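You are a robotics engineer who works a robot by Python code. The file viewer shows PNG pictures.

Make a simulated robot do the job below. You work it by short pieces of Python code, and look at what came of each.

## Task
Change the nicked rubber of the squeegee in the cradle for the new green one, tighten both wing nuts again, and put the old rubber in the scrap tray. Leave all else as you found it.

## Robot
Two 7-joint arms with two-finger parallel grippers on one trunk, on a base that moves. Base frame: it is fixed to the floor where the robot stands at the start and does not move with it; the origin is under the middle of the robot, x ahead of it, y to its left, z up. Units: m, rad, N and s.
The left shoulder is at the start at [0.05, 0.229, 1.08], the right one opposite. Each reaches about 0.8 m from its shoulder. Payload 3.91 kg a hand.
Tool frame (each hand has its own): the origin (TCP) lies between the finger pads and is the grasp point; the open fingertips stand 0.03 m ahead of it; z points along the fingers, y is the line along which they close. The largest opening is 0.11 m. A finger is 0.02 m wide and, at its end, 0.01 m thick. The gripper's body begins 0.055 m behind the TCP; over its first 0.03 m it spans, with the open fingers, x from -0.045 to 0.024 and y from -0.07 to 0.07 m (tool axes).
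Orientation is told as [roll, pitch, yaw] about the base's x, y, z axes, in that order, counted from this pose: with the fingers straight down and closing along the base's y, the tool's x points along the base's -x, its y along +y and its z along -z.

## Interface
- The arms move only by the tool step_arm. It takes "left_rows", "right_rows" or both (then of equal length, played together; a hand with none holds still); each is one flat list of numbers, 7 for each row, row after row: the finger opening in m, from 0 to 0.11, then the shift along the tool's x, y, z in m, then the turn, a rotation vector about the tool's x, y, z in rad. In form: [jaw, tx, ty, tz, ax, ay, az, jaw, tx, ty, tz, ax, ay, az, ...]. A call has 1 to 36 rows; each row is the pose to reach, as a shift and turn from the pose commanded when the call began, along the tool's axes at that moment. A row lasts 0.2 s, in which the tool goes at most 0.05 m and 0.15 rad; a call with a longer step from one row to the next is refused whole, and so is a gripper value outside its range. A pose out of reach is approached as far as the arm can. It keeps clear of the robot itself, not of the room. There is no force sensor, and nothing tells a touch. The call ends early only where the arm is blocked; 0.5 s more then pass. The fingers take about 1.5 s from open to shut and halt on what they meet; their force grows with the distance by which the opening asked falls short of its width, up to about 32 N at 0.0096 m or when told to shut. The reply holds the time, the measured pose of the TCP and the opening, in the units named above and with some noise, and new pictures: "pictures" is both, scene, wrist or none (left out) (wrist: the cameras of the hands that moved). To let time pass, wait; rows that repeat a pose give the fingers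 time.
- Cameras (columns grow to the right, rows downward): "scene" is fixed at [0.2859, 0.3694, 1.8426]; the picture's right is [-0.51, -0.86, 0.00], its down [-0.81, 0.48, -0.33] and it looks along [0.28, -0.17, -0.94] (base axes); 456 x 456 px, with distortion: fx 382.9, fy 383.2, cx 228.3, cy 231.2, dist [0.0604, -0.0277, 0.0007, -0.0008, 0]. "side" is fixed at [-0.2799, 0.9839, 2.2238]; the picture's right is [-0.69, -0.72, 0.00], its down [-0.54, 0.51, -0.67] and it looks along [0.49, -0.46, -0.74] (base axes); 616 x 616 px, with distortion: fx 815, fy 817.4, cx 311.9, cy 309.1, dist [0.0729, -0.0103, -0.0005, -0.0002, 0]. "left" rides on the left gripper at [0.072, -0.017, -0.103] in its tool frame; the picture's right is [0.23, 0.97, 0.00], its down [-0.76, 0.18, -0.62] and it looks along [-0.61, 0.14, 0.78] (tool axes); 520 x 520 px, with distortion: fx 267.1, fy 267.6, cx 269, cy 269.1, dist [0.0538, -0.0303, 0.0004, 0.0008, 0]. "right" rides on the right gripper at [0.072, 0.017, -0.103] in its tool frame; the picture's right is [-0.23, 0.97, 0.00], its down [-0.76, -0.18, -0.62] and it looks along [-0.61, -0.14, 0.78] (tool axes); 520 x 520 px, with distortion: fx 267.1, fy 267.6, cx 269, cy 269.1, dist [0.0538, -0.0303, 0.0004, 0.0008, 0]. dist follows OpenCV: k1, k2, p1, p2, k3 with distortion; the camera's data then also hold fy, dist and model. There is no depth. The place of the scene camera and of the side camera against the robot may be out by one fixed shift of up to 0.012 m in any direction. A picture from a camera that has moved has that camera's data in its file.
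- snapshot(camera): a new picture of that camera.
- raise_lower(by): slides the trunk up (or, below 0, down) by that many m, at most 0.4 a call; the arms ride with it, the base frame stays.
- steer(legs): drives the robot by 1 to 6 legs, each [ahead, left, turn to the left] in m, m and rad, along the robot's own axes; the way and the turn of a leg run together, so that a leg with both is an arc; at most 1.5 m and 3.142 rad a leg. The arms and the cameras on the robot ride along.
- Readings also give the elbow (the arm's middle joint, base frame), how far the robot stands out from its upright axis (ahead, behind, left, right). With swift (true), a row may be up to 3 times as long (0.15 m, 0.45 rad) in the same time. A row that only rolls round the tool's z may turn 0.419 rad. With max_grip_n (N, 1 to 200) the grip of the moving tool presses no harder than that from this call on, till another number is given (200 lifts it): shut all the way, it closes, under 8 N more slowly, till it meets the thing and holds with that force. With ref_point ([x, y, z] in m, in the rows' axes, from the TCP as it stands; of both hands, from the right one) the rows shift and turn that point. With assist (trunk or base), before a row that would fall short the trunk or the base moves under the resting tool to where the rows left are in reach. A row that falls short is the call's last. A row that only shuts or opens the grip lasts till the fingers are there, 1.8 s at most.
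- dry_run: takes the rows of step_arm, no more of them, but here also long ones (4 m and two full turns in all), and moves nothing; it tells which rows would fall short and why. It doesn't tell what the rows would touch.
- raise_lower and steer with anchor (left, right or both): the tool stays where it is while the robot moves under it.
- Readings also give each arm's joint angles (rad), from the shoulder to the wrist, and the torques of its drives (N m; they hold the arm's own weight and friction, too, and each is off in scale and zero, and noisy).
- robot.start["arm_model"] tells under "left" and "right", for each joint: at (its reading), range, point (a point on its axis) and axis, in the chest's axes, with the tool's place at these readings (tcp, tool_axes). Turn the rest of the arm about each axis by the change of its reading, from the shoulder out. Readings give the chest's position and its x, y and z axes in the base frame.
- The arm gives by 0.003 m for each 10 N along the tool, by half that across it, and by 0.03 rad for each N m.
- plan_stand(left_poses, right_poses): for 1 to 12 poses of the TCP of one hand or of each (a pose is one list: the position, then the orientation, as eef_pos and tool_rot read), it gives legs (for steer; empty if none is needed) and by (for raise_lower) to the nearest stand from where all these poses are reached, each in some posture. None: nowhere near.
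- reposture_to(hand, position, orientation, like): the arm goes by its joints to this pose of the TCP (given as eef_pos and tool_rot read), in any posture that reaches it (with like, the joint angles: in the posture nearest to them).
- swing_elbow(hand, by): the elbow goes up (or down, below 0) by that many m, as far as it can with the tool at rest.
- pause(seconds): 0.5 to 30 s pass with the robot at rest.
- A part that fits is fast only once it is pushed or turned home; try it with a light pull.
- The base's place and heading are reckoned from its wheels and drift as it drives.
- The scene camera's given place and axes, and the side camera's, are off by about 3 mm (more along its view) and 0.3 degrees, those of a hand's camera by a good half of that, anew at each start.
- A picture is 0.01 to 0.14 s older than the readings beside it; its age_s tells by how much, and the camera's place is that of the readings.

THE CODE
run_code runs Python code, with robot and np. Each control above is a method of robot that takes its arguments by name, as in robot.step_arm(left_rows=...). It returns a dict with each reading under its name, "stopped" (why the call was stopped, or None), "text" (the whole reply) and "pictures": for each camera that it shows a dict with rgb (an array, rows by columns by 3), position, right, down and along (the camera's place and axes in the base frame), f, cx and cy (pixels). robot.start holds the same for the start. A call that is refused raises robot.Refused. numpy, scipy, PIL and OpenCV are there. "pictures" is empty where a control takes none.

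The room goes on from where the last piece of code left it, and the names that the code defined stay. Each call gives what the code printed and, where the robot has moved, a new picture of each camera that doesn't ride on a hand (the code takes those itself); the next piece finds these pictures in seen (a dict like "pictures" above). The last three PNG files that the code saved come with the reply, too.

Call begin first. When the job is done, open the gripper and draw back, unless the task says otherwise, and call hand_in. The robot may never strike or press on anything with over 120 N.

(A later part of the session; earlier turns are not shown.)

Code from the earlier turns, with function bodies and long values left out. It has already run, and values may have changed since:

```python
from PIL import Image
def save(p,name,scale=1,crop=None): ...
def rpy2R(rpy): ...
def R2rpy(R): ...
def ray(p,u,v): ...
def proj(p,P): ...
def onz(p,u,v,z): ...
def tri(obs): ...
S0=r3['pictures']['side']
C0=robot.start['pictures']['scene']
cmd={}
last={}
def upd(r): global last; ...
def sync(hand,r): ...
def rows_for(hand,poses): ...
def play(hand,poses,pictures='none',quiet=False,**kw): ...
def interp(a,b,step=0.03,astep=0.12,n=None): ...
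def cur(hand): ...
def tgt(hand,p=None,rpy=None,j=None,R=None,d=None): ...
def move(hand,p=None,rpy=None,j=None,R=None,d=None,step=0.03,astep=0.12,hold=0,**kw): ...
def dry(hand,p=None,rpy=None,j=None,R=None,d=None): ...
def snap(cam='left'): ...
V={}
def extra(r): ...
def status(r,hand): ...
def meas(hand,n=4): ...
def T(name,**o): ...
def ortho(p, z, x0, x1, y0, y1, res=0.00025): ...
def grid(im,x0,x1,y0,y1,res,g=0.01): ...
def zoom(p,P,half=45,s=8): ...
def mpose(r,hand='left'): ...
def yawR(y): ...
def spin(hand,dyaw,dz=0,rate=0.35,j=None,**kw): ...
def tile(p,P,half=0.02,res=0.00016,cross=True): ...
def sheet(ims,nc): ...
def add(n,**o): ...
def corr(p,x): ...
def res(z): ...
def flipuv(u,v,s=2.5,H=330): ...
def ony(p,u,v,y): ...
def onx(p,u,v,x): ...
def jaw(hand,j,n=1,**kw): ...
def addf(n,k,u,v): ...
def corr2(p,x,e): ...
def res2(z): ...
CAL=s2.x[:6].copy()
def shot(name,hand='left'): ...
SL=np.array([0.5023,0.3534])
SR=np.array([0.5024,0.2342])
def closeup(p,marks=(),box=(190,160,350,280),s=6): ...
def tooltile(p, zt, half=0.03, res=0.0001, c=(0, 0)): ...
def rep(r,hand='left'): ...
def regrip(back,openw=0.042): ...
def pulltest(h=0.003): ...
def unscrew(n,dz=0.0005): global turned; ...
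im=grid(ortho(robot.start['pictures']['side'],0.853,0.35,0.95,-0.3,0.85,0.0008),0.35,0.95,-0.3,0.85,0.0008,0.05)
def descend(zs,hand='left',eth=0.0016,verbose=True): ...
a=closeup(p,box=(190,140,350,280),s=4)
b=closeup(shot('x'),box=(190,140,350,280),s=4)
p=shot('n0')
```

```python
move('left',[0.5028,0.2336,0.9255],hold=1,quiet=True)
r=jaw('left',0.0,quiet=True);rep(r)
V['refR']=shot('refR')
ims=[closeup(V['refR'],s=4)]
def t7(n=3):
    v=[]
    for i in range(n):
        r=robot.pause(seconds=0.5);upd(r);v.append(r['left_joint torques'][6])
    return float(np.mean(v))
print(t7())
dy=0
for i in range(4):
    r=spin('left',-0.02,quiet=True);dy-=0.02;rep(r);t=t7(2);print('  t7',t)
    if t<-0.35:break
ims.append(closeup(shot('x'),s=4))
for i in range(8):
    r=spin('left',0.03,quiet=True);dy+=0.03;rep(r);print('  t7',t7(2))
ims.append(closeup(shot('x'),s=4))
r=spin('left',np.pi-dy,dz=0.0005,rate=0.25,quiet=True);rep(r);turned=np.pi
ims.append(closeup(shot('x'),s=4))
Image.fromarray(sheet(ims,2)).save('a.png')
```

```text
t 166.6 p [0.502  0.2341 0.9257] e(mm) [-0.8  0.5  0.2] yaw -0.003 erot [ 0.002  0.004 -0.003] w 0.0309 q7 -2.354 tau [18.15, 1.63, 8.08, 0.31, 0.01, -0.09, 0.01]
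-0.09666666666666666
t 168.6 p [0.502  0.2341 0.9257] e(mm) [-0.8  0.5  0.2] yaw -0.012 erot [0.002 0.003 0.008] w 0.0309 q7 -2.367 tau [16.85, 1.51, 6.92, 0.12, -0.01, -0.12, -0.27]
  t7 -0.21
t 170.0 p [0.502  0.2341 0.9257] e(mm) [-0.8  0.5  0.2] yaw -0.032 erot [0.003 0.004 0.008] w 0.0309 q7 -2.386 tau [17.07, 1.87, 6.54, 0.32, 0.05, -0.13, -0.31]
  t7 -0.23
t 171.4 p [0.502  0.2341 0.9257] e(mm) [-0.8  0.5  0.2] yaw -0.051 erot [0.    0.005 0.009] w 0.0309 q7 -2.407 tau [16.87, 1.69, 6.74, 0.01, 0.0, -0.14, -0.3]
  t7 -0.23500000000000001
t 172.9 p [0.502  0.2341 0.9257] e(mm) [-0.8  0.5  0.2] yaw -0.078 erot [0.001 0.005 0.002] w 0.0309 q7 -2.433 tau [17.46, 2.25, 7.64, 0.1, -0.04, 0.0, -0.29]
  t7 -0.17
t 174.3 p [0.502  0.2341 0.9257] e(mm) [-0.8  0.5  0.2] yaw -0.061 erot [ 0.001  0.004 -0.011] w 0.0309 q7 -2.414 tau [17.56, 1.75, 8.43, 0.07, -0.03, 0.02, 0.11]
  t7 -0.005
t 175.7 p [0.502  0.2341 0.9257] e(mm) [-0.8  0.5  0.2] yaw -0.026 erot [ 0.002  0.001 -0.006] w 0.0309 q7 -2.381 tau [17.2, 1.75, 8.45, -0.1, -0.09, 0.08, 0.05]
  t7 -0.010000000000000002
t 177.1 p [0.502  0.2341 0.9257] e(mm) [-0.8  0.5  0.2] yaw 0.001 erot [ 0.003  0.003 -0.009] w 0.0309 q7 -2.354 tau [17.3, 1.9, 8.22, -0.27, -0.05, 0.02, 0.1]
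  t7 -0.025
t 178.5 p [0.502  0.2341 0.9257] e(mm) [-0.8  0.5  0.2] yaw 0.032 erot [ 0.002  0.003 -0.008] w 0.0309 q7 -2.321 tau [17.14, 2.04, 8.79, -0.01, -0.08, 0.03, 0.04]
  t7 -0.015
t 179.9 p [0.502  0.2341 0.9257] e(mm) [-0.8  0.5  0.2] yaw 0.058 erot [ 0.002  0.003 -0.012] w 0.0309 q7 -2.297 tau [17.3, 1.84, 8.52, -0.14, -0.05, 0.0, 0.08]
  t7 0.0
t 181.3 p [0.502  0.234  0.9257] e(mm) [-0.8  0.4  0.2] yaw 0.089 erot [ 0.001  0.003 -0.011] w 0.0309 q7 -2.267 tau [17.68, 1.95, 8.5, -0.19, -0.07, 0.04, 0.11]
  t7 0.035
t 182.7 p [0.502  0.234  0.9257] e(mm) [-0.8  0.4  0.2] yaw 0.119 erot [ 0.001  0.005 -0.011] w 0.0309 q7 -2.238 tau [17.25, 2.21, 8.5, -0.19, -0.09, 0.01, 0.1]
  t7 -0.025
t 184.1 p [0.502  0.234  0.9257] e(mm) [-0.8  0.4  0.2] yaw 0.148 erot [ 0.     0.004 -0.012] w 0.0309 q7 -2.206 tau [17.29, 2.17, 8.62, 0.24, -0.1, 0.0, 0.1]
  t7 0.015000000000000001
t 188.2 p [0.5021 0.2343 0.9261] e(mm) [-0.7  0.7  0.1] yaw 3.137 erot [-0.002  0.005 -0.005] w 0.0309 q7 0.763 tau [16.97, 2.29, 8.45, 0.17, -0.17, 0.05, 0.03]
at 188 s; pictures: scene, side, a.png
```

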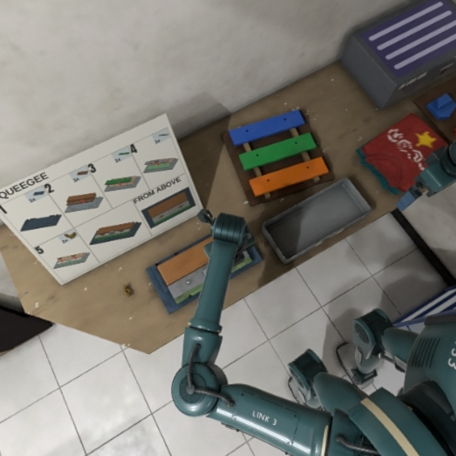

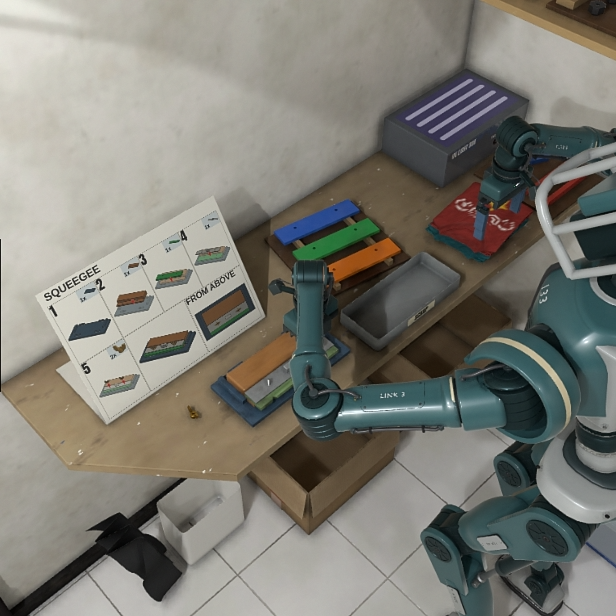

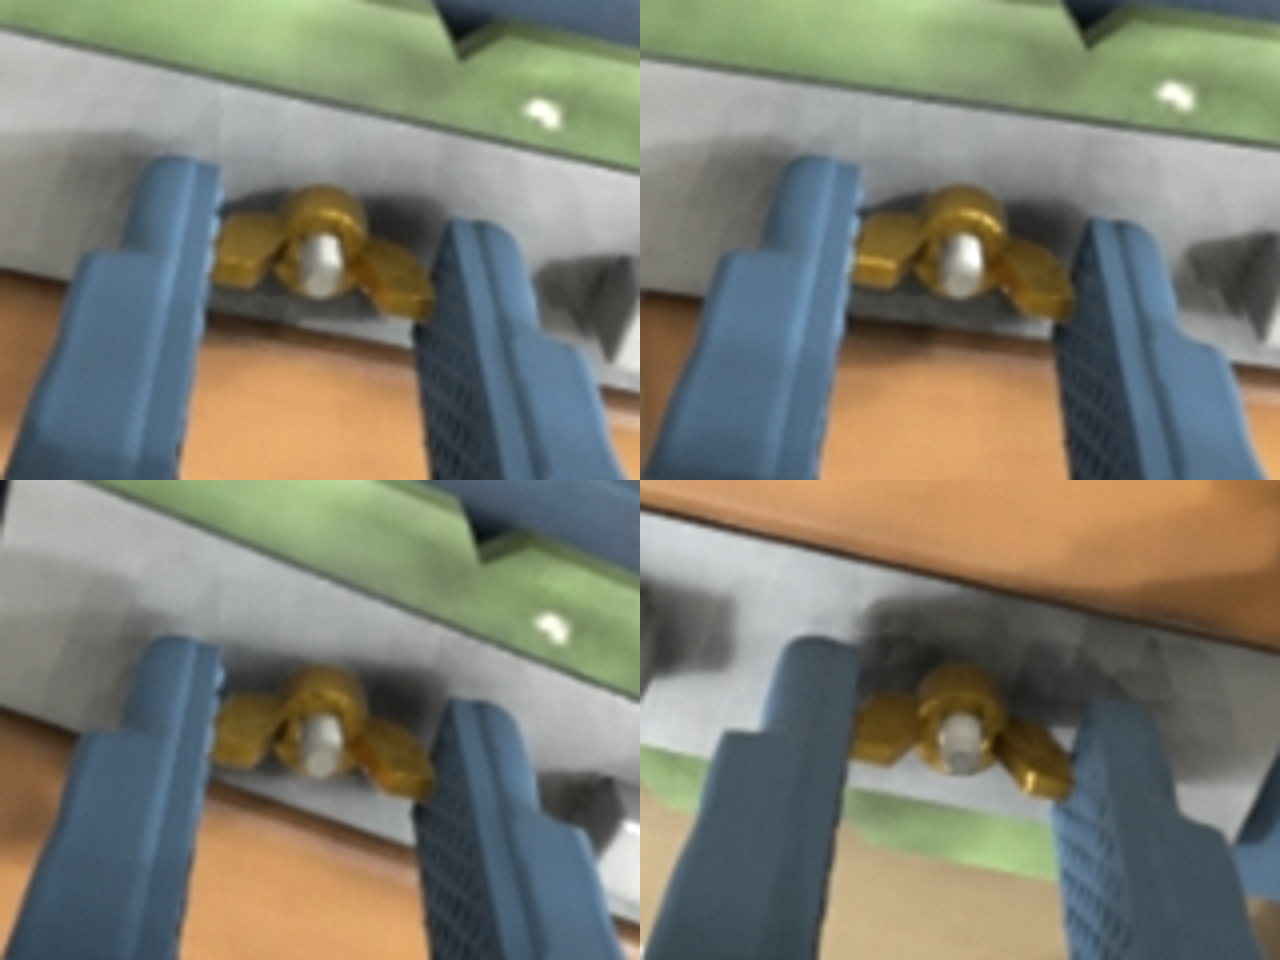

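```python
move('left',[0.5026,0.234,0.9262],quiet=True)
for i in range(6):
    r=regrip(-np.pi)
    assert 0.029<r['left_gripper_width']<0.033
    r=spin('left',np.pi,dz=0.0005,rate=0.3,quiet=True);turned+=np.pi;print(turned/2/np.pi,end=' ');rep(r)
def pulltest(h=0.003):
    z0=last['left_eef_pos'][2]
    r=move('left',d=[0,0,h],step=0.0015,hold=1,quiet=True)
    e=r['left_eef_pos'][2]-cmd['left']['p'][2];t=r['left_joint torques']
    print('   pull: z0',z0,'z',r['left_eef_pos'][2],'e %.1f'%(e*1000),t[0],t[2],'w',r['left_gripper_width'])
    return e,t,shot('pull')
ims=[]
for i in range(3):
    e,t,p=pulltest();ims.append(closeup(p,s=4))
    if t[0]<19 and e>-0.0013: print('free?');break
    move('left',d=[0,0,-0.003],quiet=True)
    if i==2: break
    r=regrip(-np.pi)
    r=spin('left',np.pi,dz=0.0005,rate=0.3,quiet=True);turned+=np.pi;print(turned/2/np.pi,end=' ');rep(r)
Image.fromarray(sheet(ims,2)).save('a.png')
```

```text
1.0 t 195.8 p [0.5028 0.2338 0.9269] e(mm) [ 0.2 -0.2  0.2] yaw 3.140 erot [-0.003  0.001 -0.002] w 0.0307 q7 0.764 tau [16.43, 2.59, 7.5, 0.26, 0.05, 0.67, 0.01]
1.5 t 203.1 p [0.502  0.2346 0.9277] e(mm) [-0.6  0.6  0.5] yaw 3.141 erot [-0.002  0.001 -0.001] w 0.0309 q7 0.763 tau [16.95, 2.36, 8.31, 0.55, -0.05, -0.05, -0.01]
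2.0 t 210.1 p [0.5022 0.2334 0.9276] e(mm) [-0.4 -0.6 -0.1] yaw 3.138 erot [-0.003  0.002 -0.004] w 0.0309 q7 0.768 tau [16.53, 3.54, 7.68, 0.46, 0.18, 0.52, -0.16]
2.5 t 217.2 p [0.503  0.2347 0.9282] e(mm) [0.4 0.7 0. ] yaw -3.142 erot [-0.001  0.003 -0.   ] w 0.0308 q7 0.766 tau [16.43, 3.14, 7.6, 0.29, 0.09, 0.62, -0.02]
3.0 t 224.3 p [0.5022 0.2341 0.9291] e(mm) [-0.4  0.1  0.4] yaw 3.139 erot [-0.005  0.001 -0.003] w 0.0307 q7 0.766 tau [17.21, 2.94, 7.65, 0.38, 0.08, 0.52, -0.11]
3.5 t 231.5 p [0.5021 0.2341 0.9293] e(mm) [-0.5  0.1  0.1] yaw 3.140 erot [-0.003  0.002 -0.002] w 0.0309 q7 0.771 tau [16.87, 3.08, 7.52, 0.12, 0.13, 0.9, -0.01]
   pull: z0 0.9293 z 0.9301 e -2.1 19.27 9.65 w 0.0309
4.0 t 240.0 p [0.5038 0.2356 0.9311] e(mm) [1.2 1.6 1.4] yaw 3.142 erot [-0.001  0.001  0.   ] w 0.0309 q7 0.77 tau [16.92, 1.6, 8.09, 0.86, 0.32, -0.16, -0.01]
   pull: z0 0.9311 z 0.9312 e -1.5 20.29 9.68 w 0.0309
4.5 t 248.6 p [0.5031 0.2336 0.9303] e(mm) [ 0.5 -0.4  0.1] yaw 3.142 erot [-0.007  0.007  0.   ] w 0.0308 q7 0.766 tau [17.23, 2.73, 8.15, 0.64, -0.04, -0.17, -0.14]
   pull: z0 0.9303 z 0.933 e -0.2 18.32 8.11 w 0.0308
free?
at 250 s; pictures: scene, side, a.png
```

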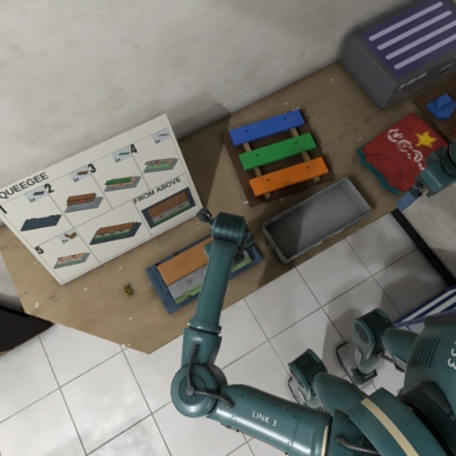

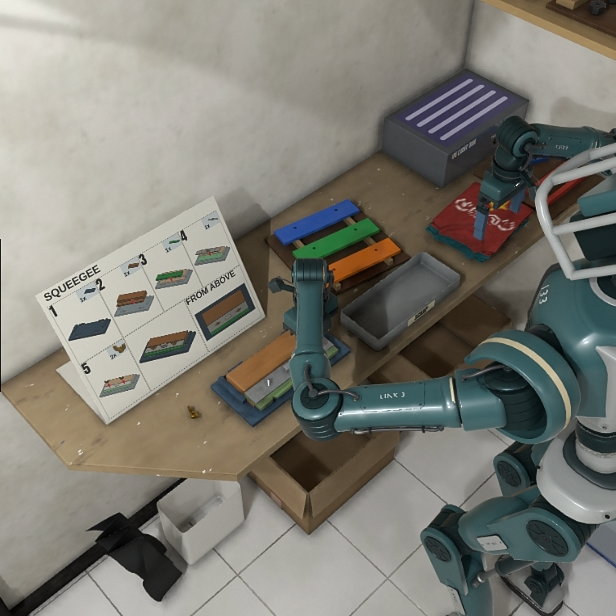

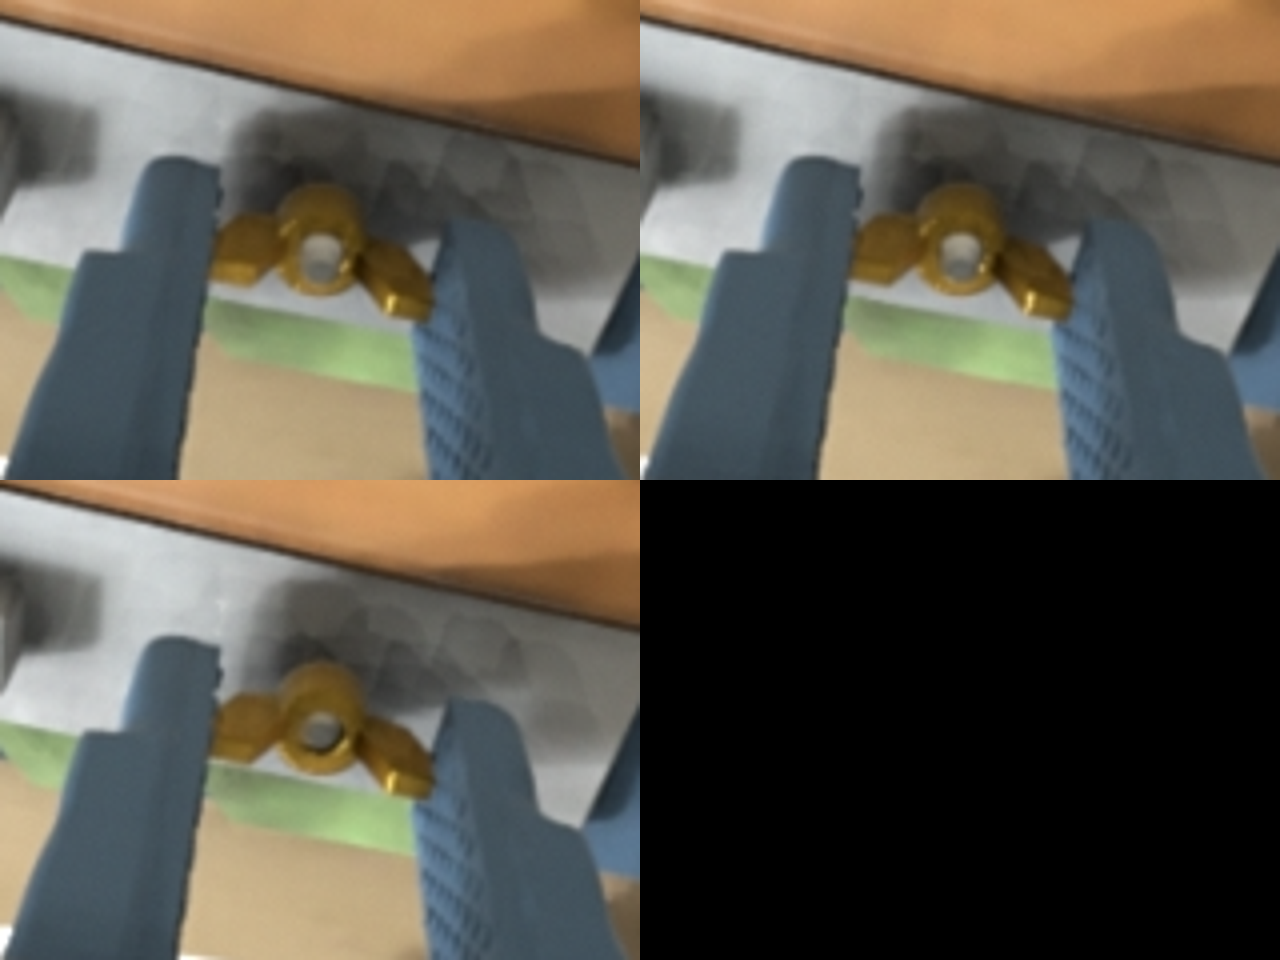

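```python
ims=[]
for i in range(5):
    r=move('left',d=[0,0,0.003],step=0.0015,hold=1,quiet=True);rep(r)
    assert r['left_joint torques'][0]<19.8
ims.append(closeup(shot('upR'),box=(190,140,350,280),s=4))
move('left',d=[0,0,0.02],quiet=True);spin('left',-np.pi/2,quiet=True)
move('left',[0.49,0.495,0.965],quiet=True)
move('left',[0.49,0.495,0.897],step=0.015,hold=1)
ok=descend(np.arange(0.892,0.884,-0.001))
ims.append(closeup(shot('pl'),box=(190,140,350,280),s=4))
if ok:
    move('left',[0.49,0.495,last['left_eef_pos'][2]-0.0004],hold=1,quiet=True)
    for j in (0.026,0.030,0.034,0.045): jaw('left',j,quiet=True)
    NR=dict(p=cmd['left']['p'].copy(),yaw=np.pi/2);print(NR)
    ims.append(closeup(shot('nutR_park'),box=(190,140,350,280),s=4))
    move('left',[0.49,0.495,0.96],step=0.015,quiet=True);ims.append(closeup(shot('x'),box=(190,140,350,280),s=4))
Image.fromarray(sheet(ims,2)).save('a.png')
```

```text
t 250.4 p [0.5031 0.234  0.9351] e(mm) [ 0.5  0.  -1.1] yaw 3.135 erot [-0.005  0.006 -0.007] w 0.0308 q7 0.764 tau [17.97, 2.42, 7.95, 0.29, -0.06, -0.07, -0.11]
t 251.4 p [0.5029 0.2346 0.94  ] e(mm) [0.3 0.6 0.8] yaw 3.136 erot [-0.008  0.004 -0.006] w 0.0308 q7 0.766 tau [18.39, 2.65, 8.45, 0.41, -0.06, 0.04, -0.04]
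t 252.3 p [0.5033 0.2344 0.9423] e(mm) [0.7 0.4 0.1] yaw 3.136 erot [-0.008  0.004 -0.006] w 0.0308 q7 0.766 tau [18.77, 2.51, 8.47, 0.39, -0.04, 0.04, -0.01]
t 253.2 p [0.5016 0.2341 0.9459] e(mm) [-1.   0.1  0.7] yaw 3.136 erot [-0.008  0.004 -0.006] w 0.0308 q7 0.768 tau [18.58, 2.14, 8.37, 0.79, -0.01, 0.05, -0.07]
t 254.0 p [0.5023 0.2345 0.9487] e(mm) [-0.3  0.5  0.5] yaw 3.136 erot [-0.008  0.004 -0.006] w 0.0308 q7 0.768 tau [18.75, 2.19, 8.32, 0.45, -0.07, 0.03, -0.04]
t 259.9 left pos [0.4893 0.4953 0.8958] rot [0.001 0.    1.572] w 0.0308 err [-0.0007  0.0003 -0.0012] stopped None ["left joints allow a turn about the tool's z of: [1.396, -4.538]"]
   q [1.162, 1.115, -1.281, 1.211, -1.707, 1.436, -1.492] tau [15.57, 4.61, 7.55, -0.19, -0.09, 0.07, -0.09]
  z 0.8920 [0.4894, 0.4965, 0.8908] e -1.2 14.89 7.5
  z 0.8910 [0.4909, 0.4953, 0.8904] e -0.6 14.94 7.3
  z 0.8900 [0.4908, 0.4962, 0.8895] e -0.5 14.71 7.45
  z 0.8890 [0.4903, 0.4953, 0.888] e -1.0 15.81 7.47
  z 0.8880 [0.4904, 0.4953, 0.8877] e -0.3 14.72 6.9
  z 0.8870 [0.4904, 0.4953, 0.8877] e 0.7 13.53 6.62
  z 0.8860 [0.4903, 0.4953, 0.8877] e 1.7 13.06 5.64
{'p': array([0.49  , 0.495 , 0.8873]), 'yaw': 1.5707963267948966}
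at 269 s; pictures: scene, side, a.png
```

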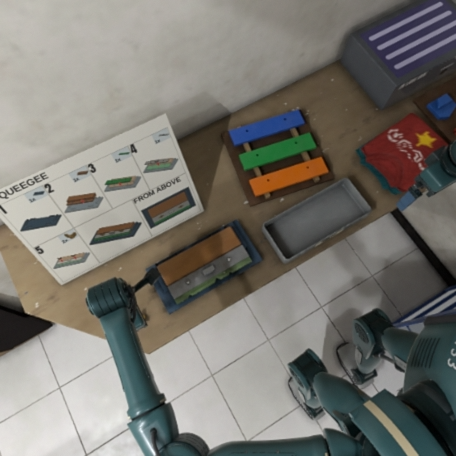

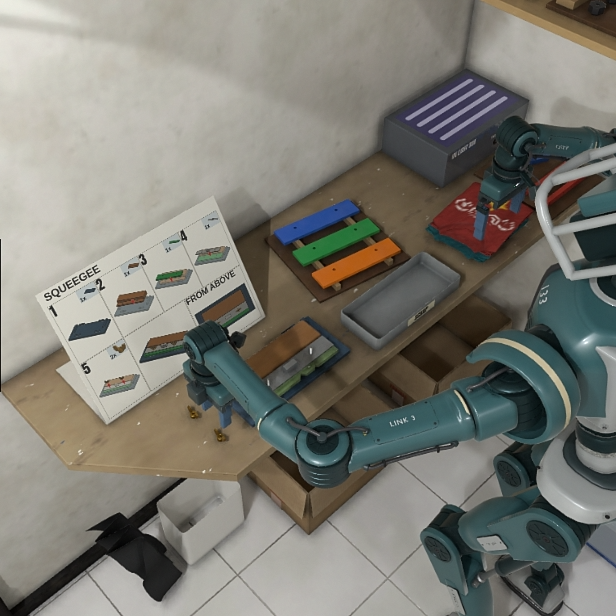

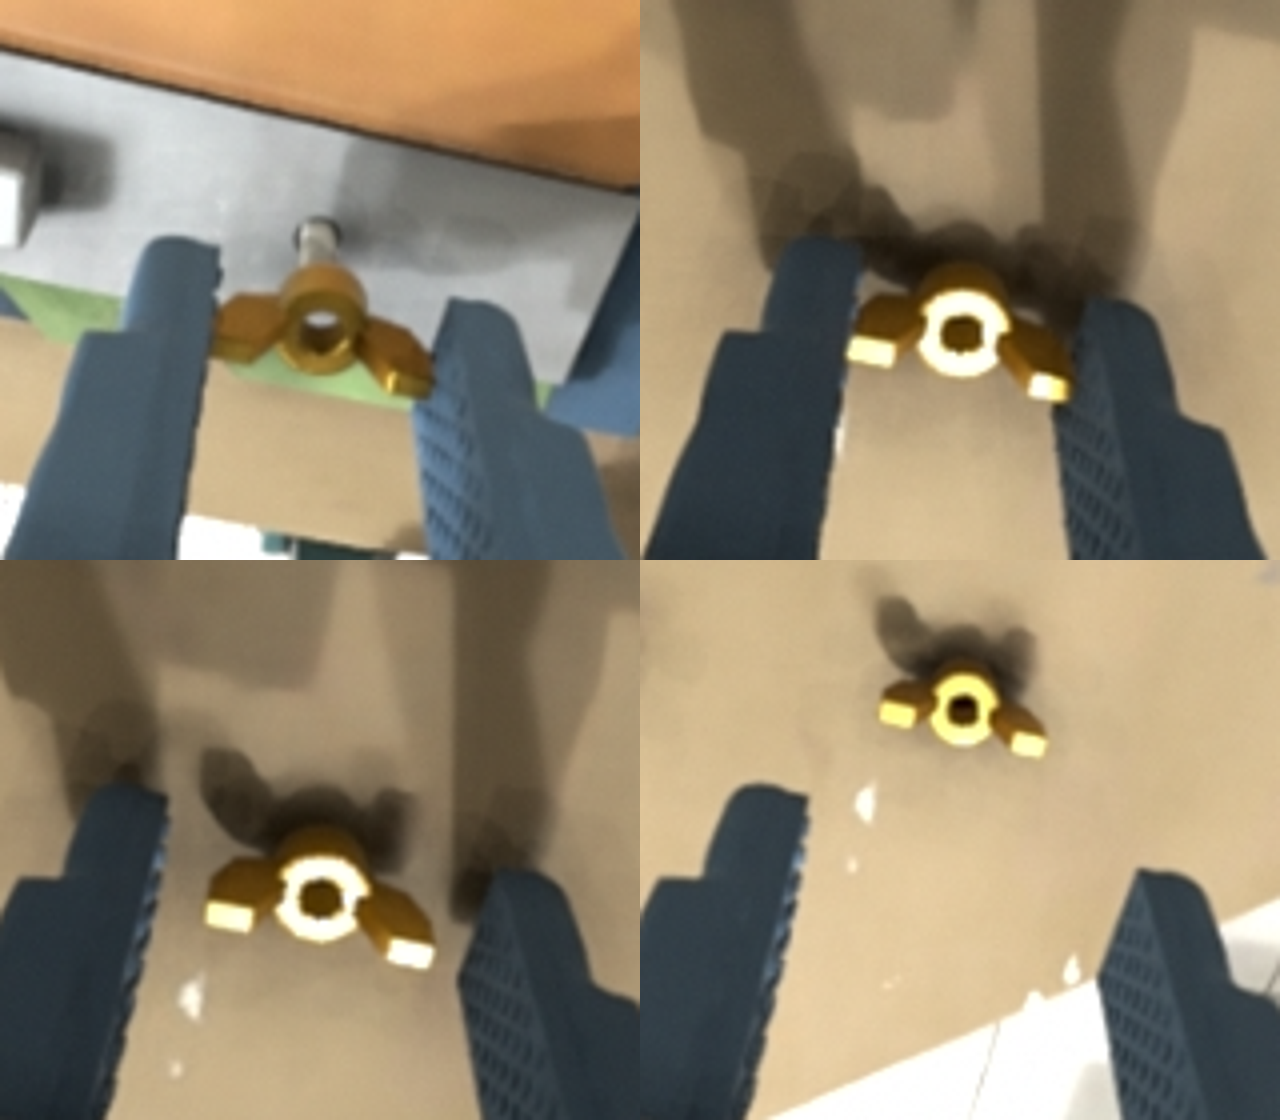

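```python
move('left',[0.5025,0.2938,0.965],quiet=True);spin('left',-np.pi/2,quiet=True)
move('left',[0.5025,0.2938,0.9205],[0,0,0],step=0.008,hold=2)
p=shot('blk')
Image.fromarray(tooltile(p,p['tp'][2]-0.9025)).save('b.png')
Image.fromarray(closeup(p,[[*SL,0.9045],[*SR,0.9045],[*SL,0.8875],[*SR,0.8875]],box=(60,100,480,300),s=3)).save('a.png')
```

```text
t 273.7 left pos [0.5011 0.2944 0.9205] rot [ 0.001  0.005 -0.001] w 0.0451 err [-0.0014  0.0006  0.    ] stopped None ["left joints allow a turn about the tool's z of: [0.524, -5.585]"]
   q [1.297, 0.895, -1.403, 1.553, -1.738, 1.527, -2.496] tau [16.6, 2.97, 7.96, 0.01, -0.13, -0.13, -0.12]
at 274 s; pictures: scene, side, b.png, a.png
```

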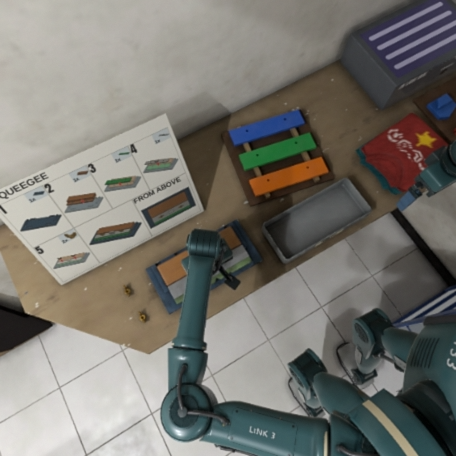

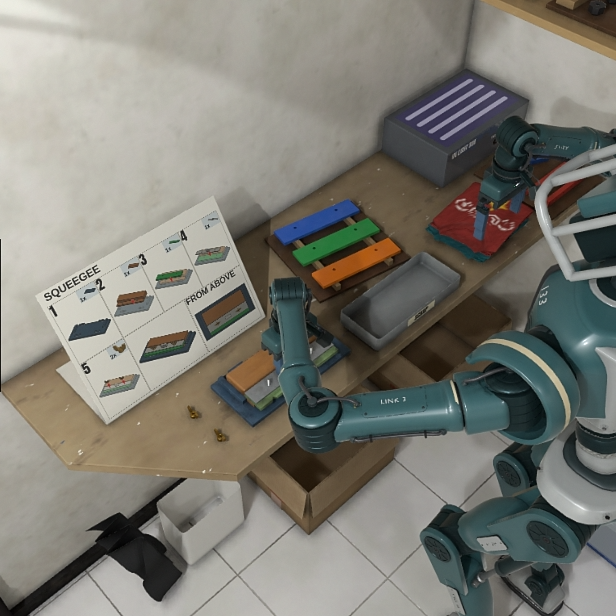

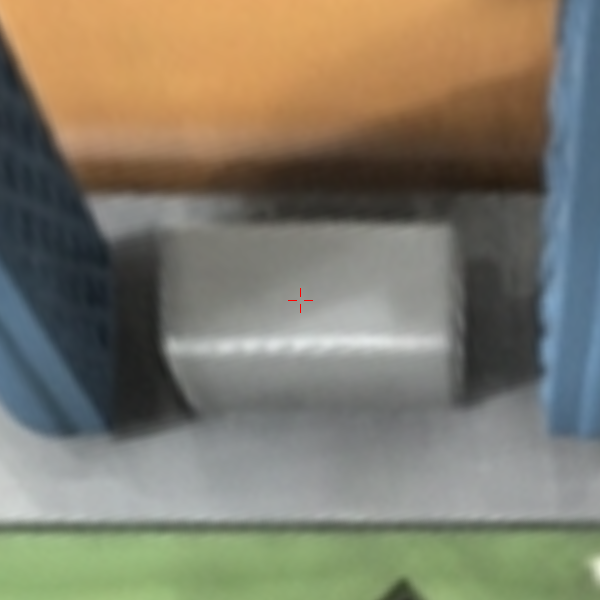

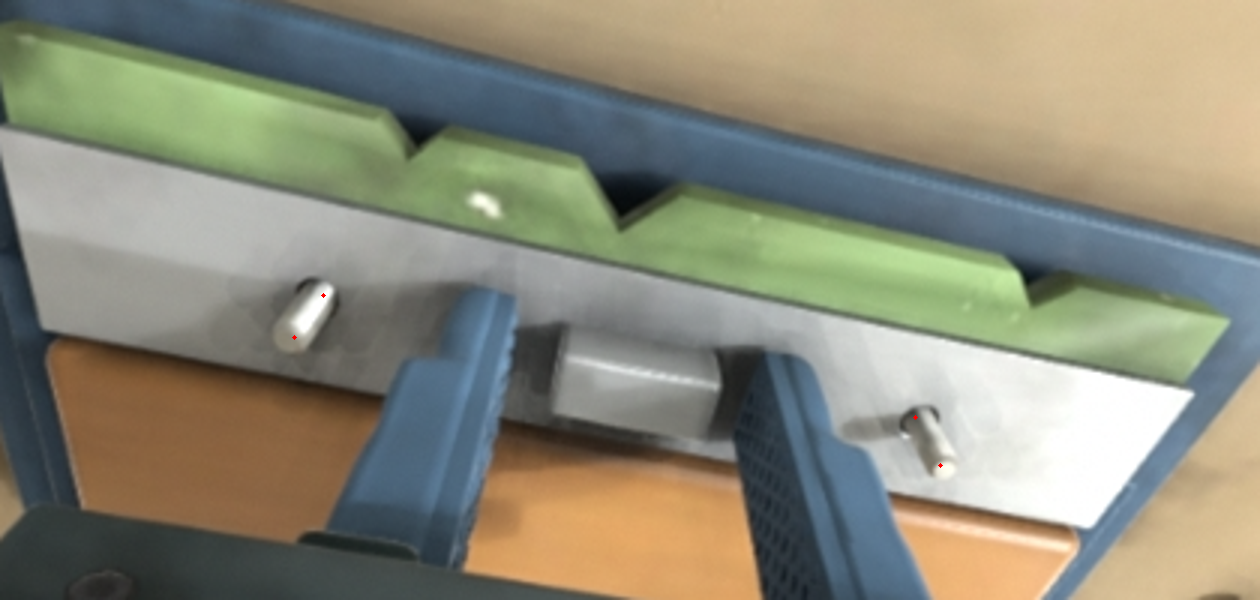

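```python
move('left',[0.5032,0.2936,0.921],hold=1,quiet=True)
r=jaw('left',0.0,quiet=True);rep(r)
ims=[closeup(shot('strip_g0'),box=(60,100,480,300),s=2)]
STRIPG=cur('left')
for i in range(7):
    r=move('left',d=[0,0,0.004],step=0.002,hold=1,quiet=True);rep(r)
    if i%2==0: ims.append(closeup(shot('strip_up%d'%i),box=(60,100,480,300),s=2))
    if r['left_joint torques'][0]>20: print('resist');break
Image.fromarray(sheet(ims,2)).save('a.png')
```

```text
t 275.0 p [0.5033 0.2951 0.9225] e(mm) [0.1 1.5 1.5] yaw -0.001 erot [ 0.002  0.005 -0.001] w 0.0293 q7 -2.496 tau [16.67, 1.81, 7.5, -0.12, 0.03, -0.03, -0.05]
t 275.9 p [0.5032 0.2934 0.924 ] e(mm) [ 0.  -0.2 -1. ] yaw -0.001 erot [ 0.002  0.005 -0.001] w 0.0293 q7 -2.496 tau [17.68, 2.58, 8.8, -0.17, 0.02, -0.04, -0.1]
t 277.0 p [0.5038 0.2919 0.9281] e(mm) [ 0.6 -1.7 -0.9] yaw -0.001 erot [ 0.002  0.005 -0.001] w 0.0293 q7 -2.494 tau [18.23, 2.9, 8.68, 0.1, -0.02, 0.06, -0.05]
t 277.9 p [0.5028 0.2944 0.9334] e(mm) [-0.4  0.8  0.4] yaw -0.001 erot [ 0.002  0.005 -0.001] w 0.0293 q7 -2.494 tau [18.14, 2.96, 8.63, -0.08, 0.01, 0.05, -0.09]
t 278.8 p [0.504  0.2936 0.9373] e(mm) [0.8 0.  0.3] yaw -0.001 erot [ 0.001  0.005 -0.001] w 0.0293 q7 -2.494 tau [17.97, 2.56, 8.69, -0.21, 0.01, 0.06, -0.06]
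t 279.7 p [0.5029 0.2943 0.941 ] e(mm) [-0.3  0.7 -0. ] yaw -0.001 erot [ 0.001  0.005 -0.001] w 0.0293 q7 -2.492 tau [17.93, 2.04, 9.02, -0.1, -0.01, 0.13, -0.09]
t 280.6 p [0.5032 0.294  0.9454] e(mm) [0.  0.4 0.4] yaw -0.001 erot [ 0.002  0.005 -0.001] w 0.0293 q7 -2.492 tau [17.91, 2.64, 8.42, 0.15, 0.01, 0.11, -0.09]
t 281.5 p [0.5037 0.2937 0.9491] e(mm) [0.5 0.1 0.1] yaw -0.001 erot [ 0.002  0.005 -0.001] w 0.0293 q7 -2.492 tau [18.03, 2.67, 8.75, 0.02, -0.04, 0.06, -0.08]
at 282 s; pictures: scene, side, a.png
```

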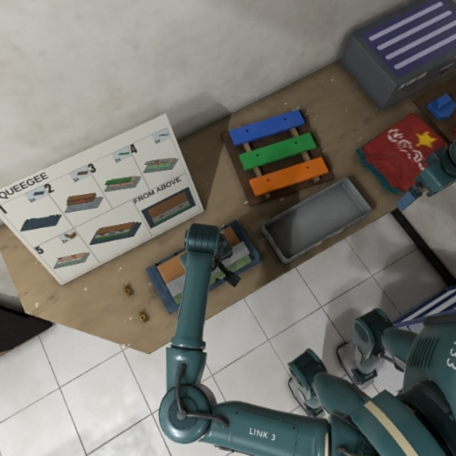

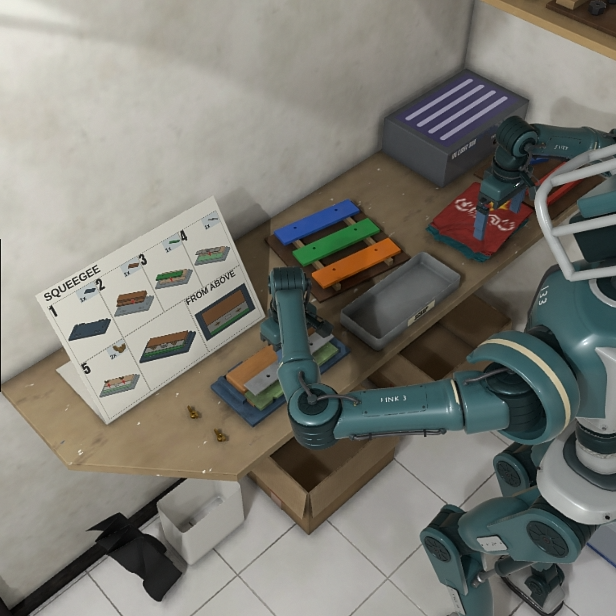

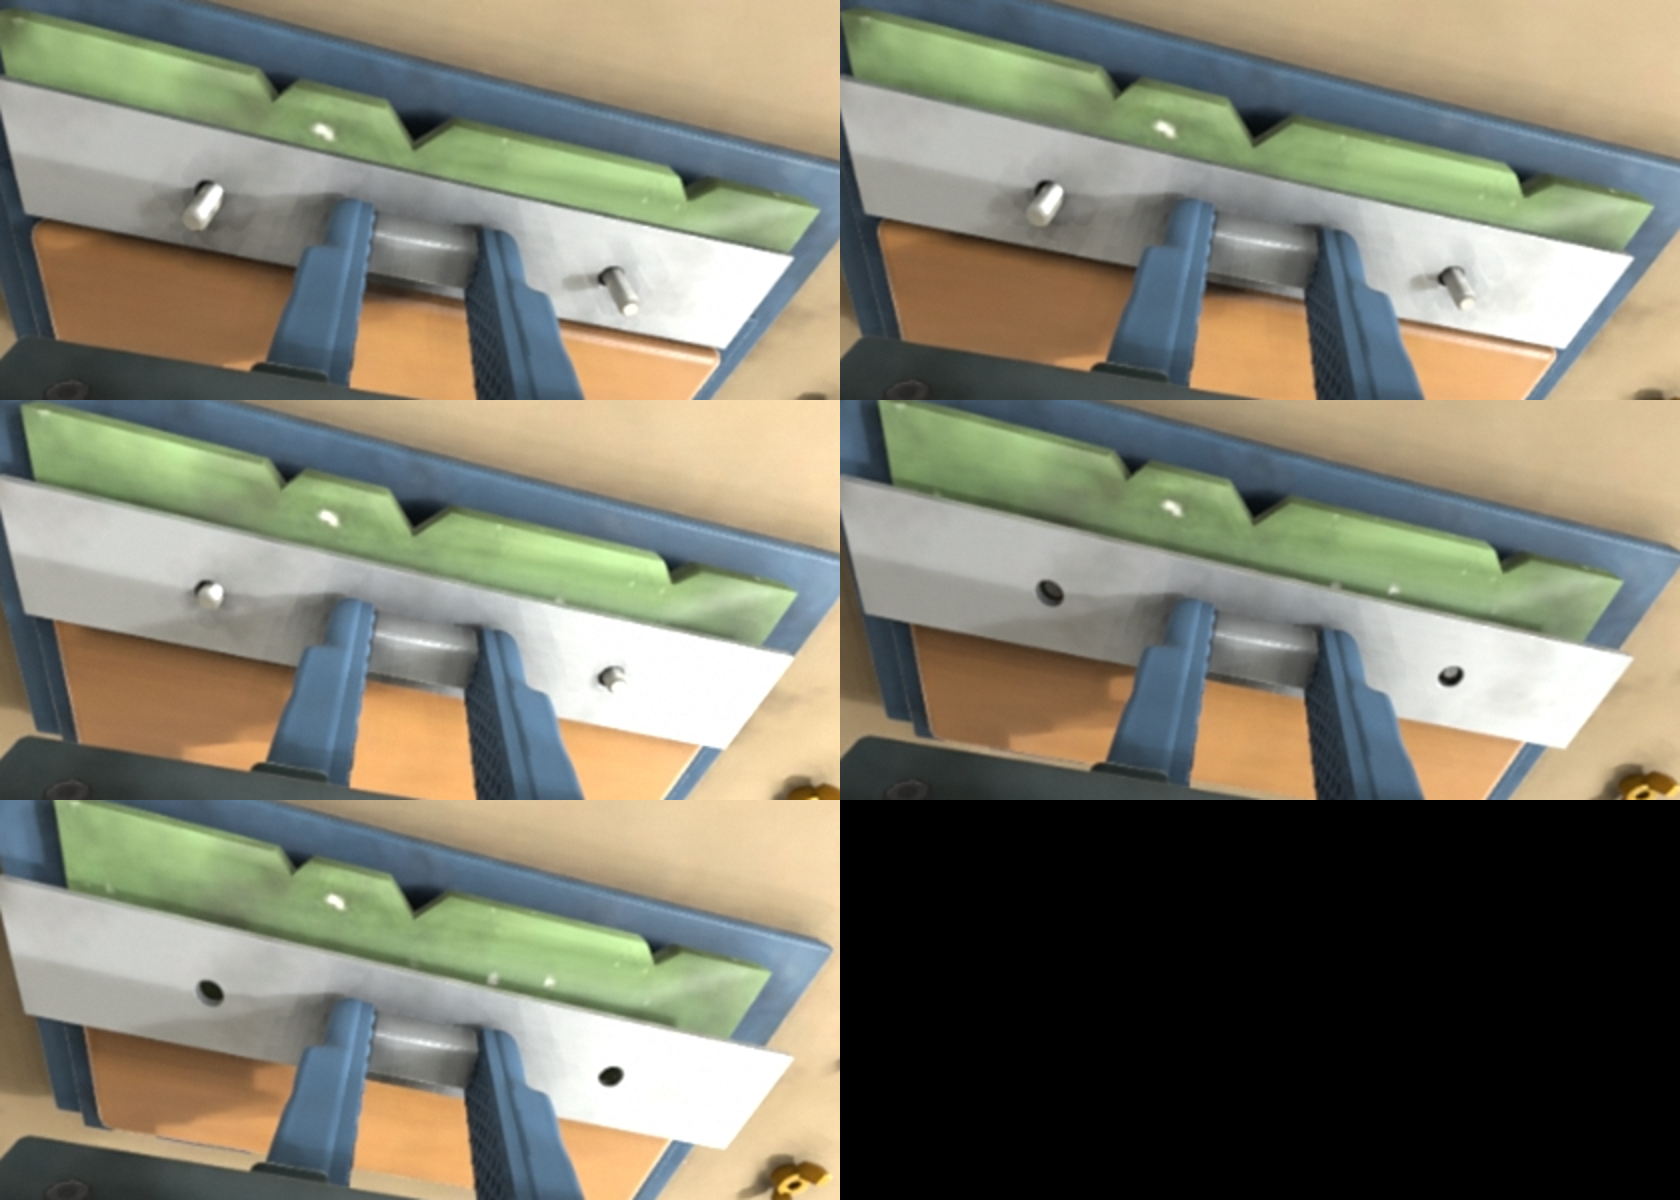

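```python
print('top right',tri([(C0,165,113),(S0,20+775/4,180+63/4)]))
print('bottom right',tri([(C0,130+297/4,90+484/4),(S0,20+980/4,180+545/4)]))
for k,(u,v) in (('s1',(333,542)),('s0',(485,500))): print(onz(corr(V[k],CAL),u/2,v/2,0.857))
dry('left',[0.63,0.2936,0.95]);dry('left',[0.63,0.2936,0.884])
```

```text
top right (array([0.8181, 0.2194, 1.114 ]), [0.0004, 0.0004])
bottom right (array([0.6659, 0.2235, 0.8622]), [0.0019, 0.0019])
[0.6668 0.2167 0.857 ]
[0.6662 0.2194 0.857 ]
every row is in reach
every row is in reach
at 282 s; pictures: scene, side
```

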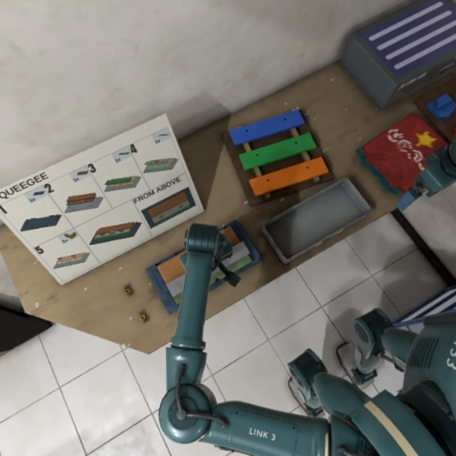

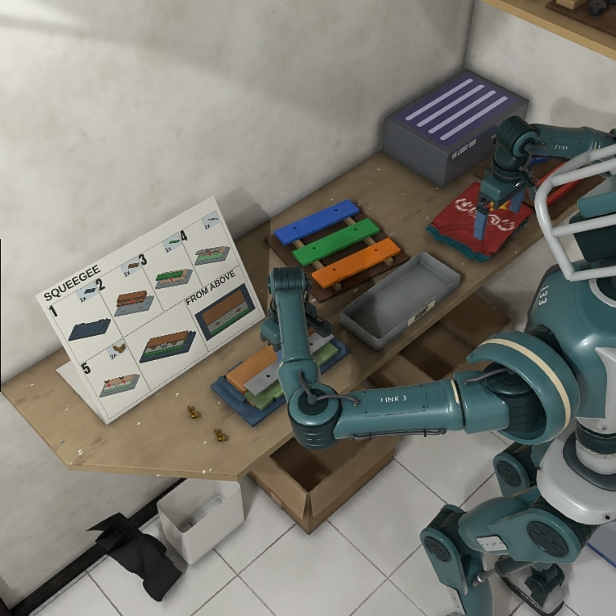

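```python
move('left',[0.631,0.2936,0.955],step=0.02,quiet=True)
move('left',[0.631,0.2936,0.897],step=0.01,hold=1)
a=closeup(shot('x'),box=(0,0,520,330),s=2)
ok=descend(np.arange(0.892,0.881,-0.001))
if ok:
    move('left',[0.631,0.2936,last['left_eef_pos'][2]-0.0003],hold=1,quiet=True)
    for j in (0.025,0.029,0.033,0.045): jaw('left',j,quiet=True)
    STRIP=cmd['left']['p'].copy();print(STRIP)
    b=closeup(shot('strip_park'),box=(0,0,520,330),s=2)
    move('left',[0.631,0.2936,0.95],step=0.015,quiet=True)
    move('left',[0.52,0.295,0.955],j=0.11,hold=4);p=shot('o1')
    Image.fromarray(np.vstack([a,b])).save('a.png')
    Image.fromarray(closeup(p,box=(0,0,520,330),s=3)).save('b.png')
```

```text
t 284.9 left pos [0.6303 0.2939 0.8974] rot [ 0.002  0.005 -0.001] w 0.0293 err [-0.0007  0.0003  0.0004] stopped None ["left joints allow a turn about the tool's z of: [0.0, -5.934]"]
   q [1.358, 0.412, -1.407, 0.625, -1.751, 1.464, -2.936] tau [22.93, 1.44, 4.52, -0.02, -0.11, -0.08, -0.08]
  z 0.8920 [0.6315, 0.2934, 0.8905] e -1.5 23.33 4.28
  z 0.8910 [0.6315, 0.2935, 0.8902] e -0.8 22.54 4.53
  z 0.8900 [0.63, 0.2941, 0.8891] e -0.9 22.97 4.12
  z 0.8890 [0.63, 0.2942, 0.8888] e -0.2 22.38 4.45
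  z 0.8880 [0.631, 0.2931, 0.8871] e -0.9 22.3 3.99
  z 0.8870 [0.631, 0.2931, 0.8871] e 0.1 20.93 3.64
  z 0.8860 [0.631, 0.2931, 0.8871] e 1.1 19.44 3.13
  z 0.8850 [0.631, 0.2931, 0.8871] e 2.1 18.46 2.76
[0.631  0.2936 0.8868]
t 295.3 left pos [0.5189 0.2951 0.9553] rot [ 0.002  0.004 -0.004] w 0.1098 err [-0.0011  0.0001  0.0003] stopped None ["left joints allow a turn about the tool's z of: [0.349, -5.585]"]
   q [1.365, 0.859, -1.379, 1.487, -1.707, 1.597, -2.532] tau [17.83, 1.36, 8.26, -0.35, -0.07, -0.01, -0.11]
at 295 s; pictures: scene, side, a.png, b.png
```

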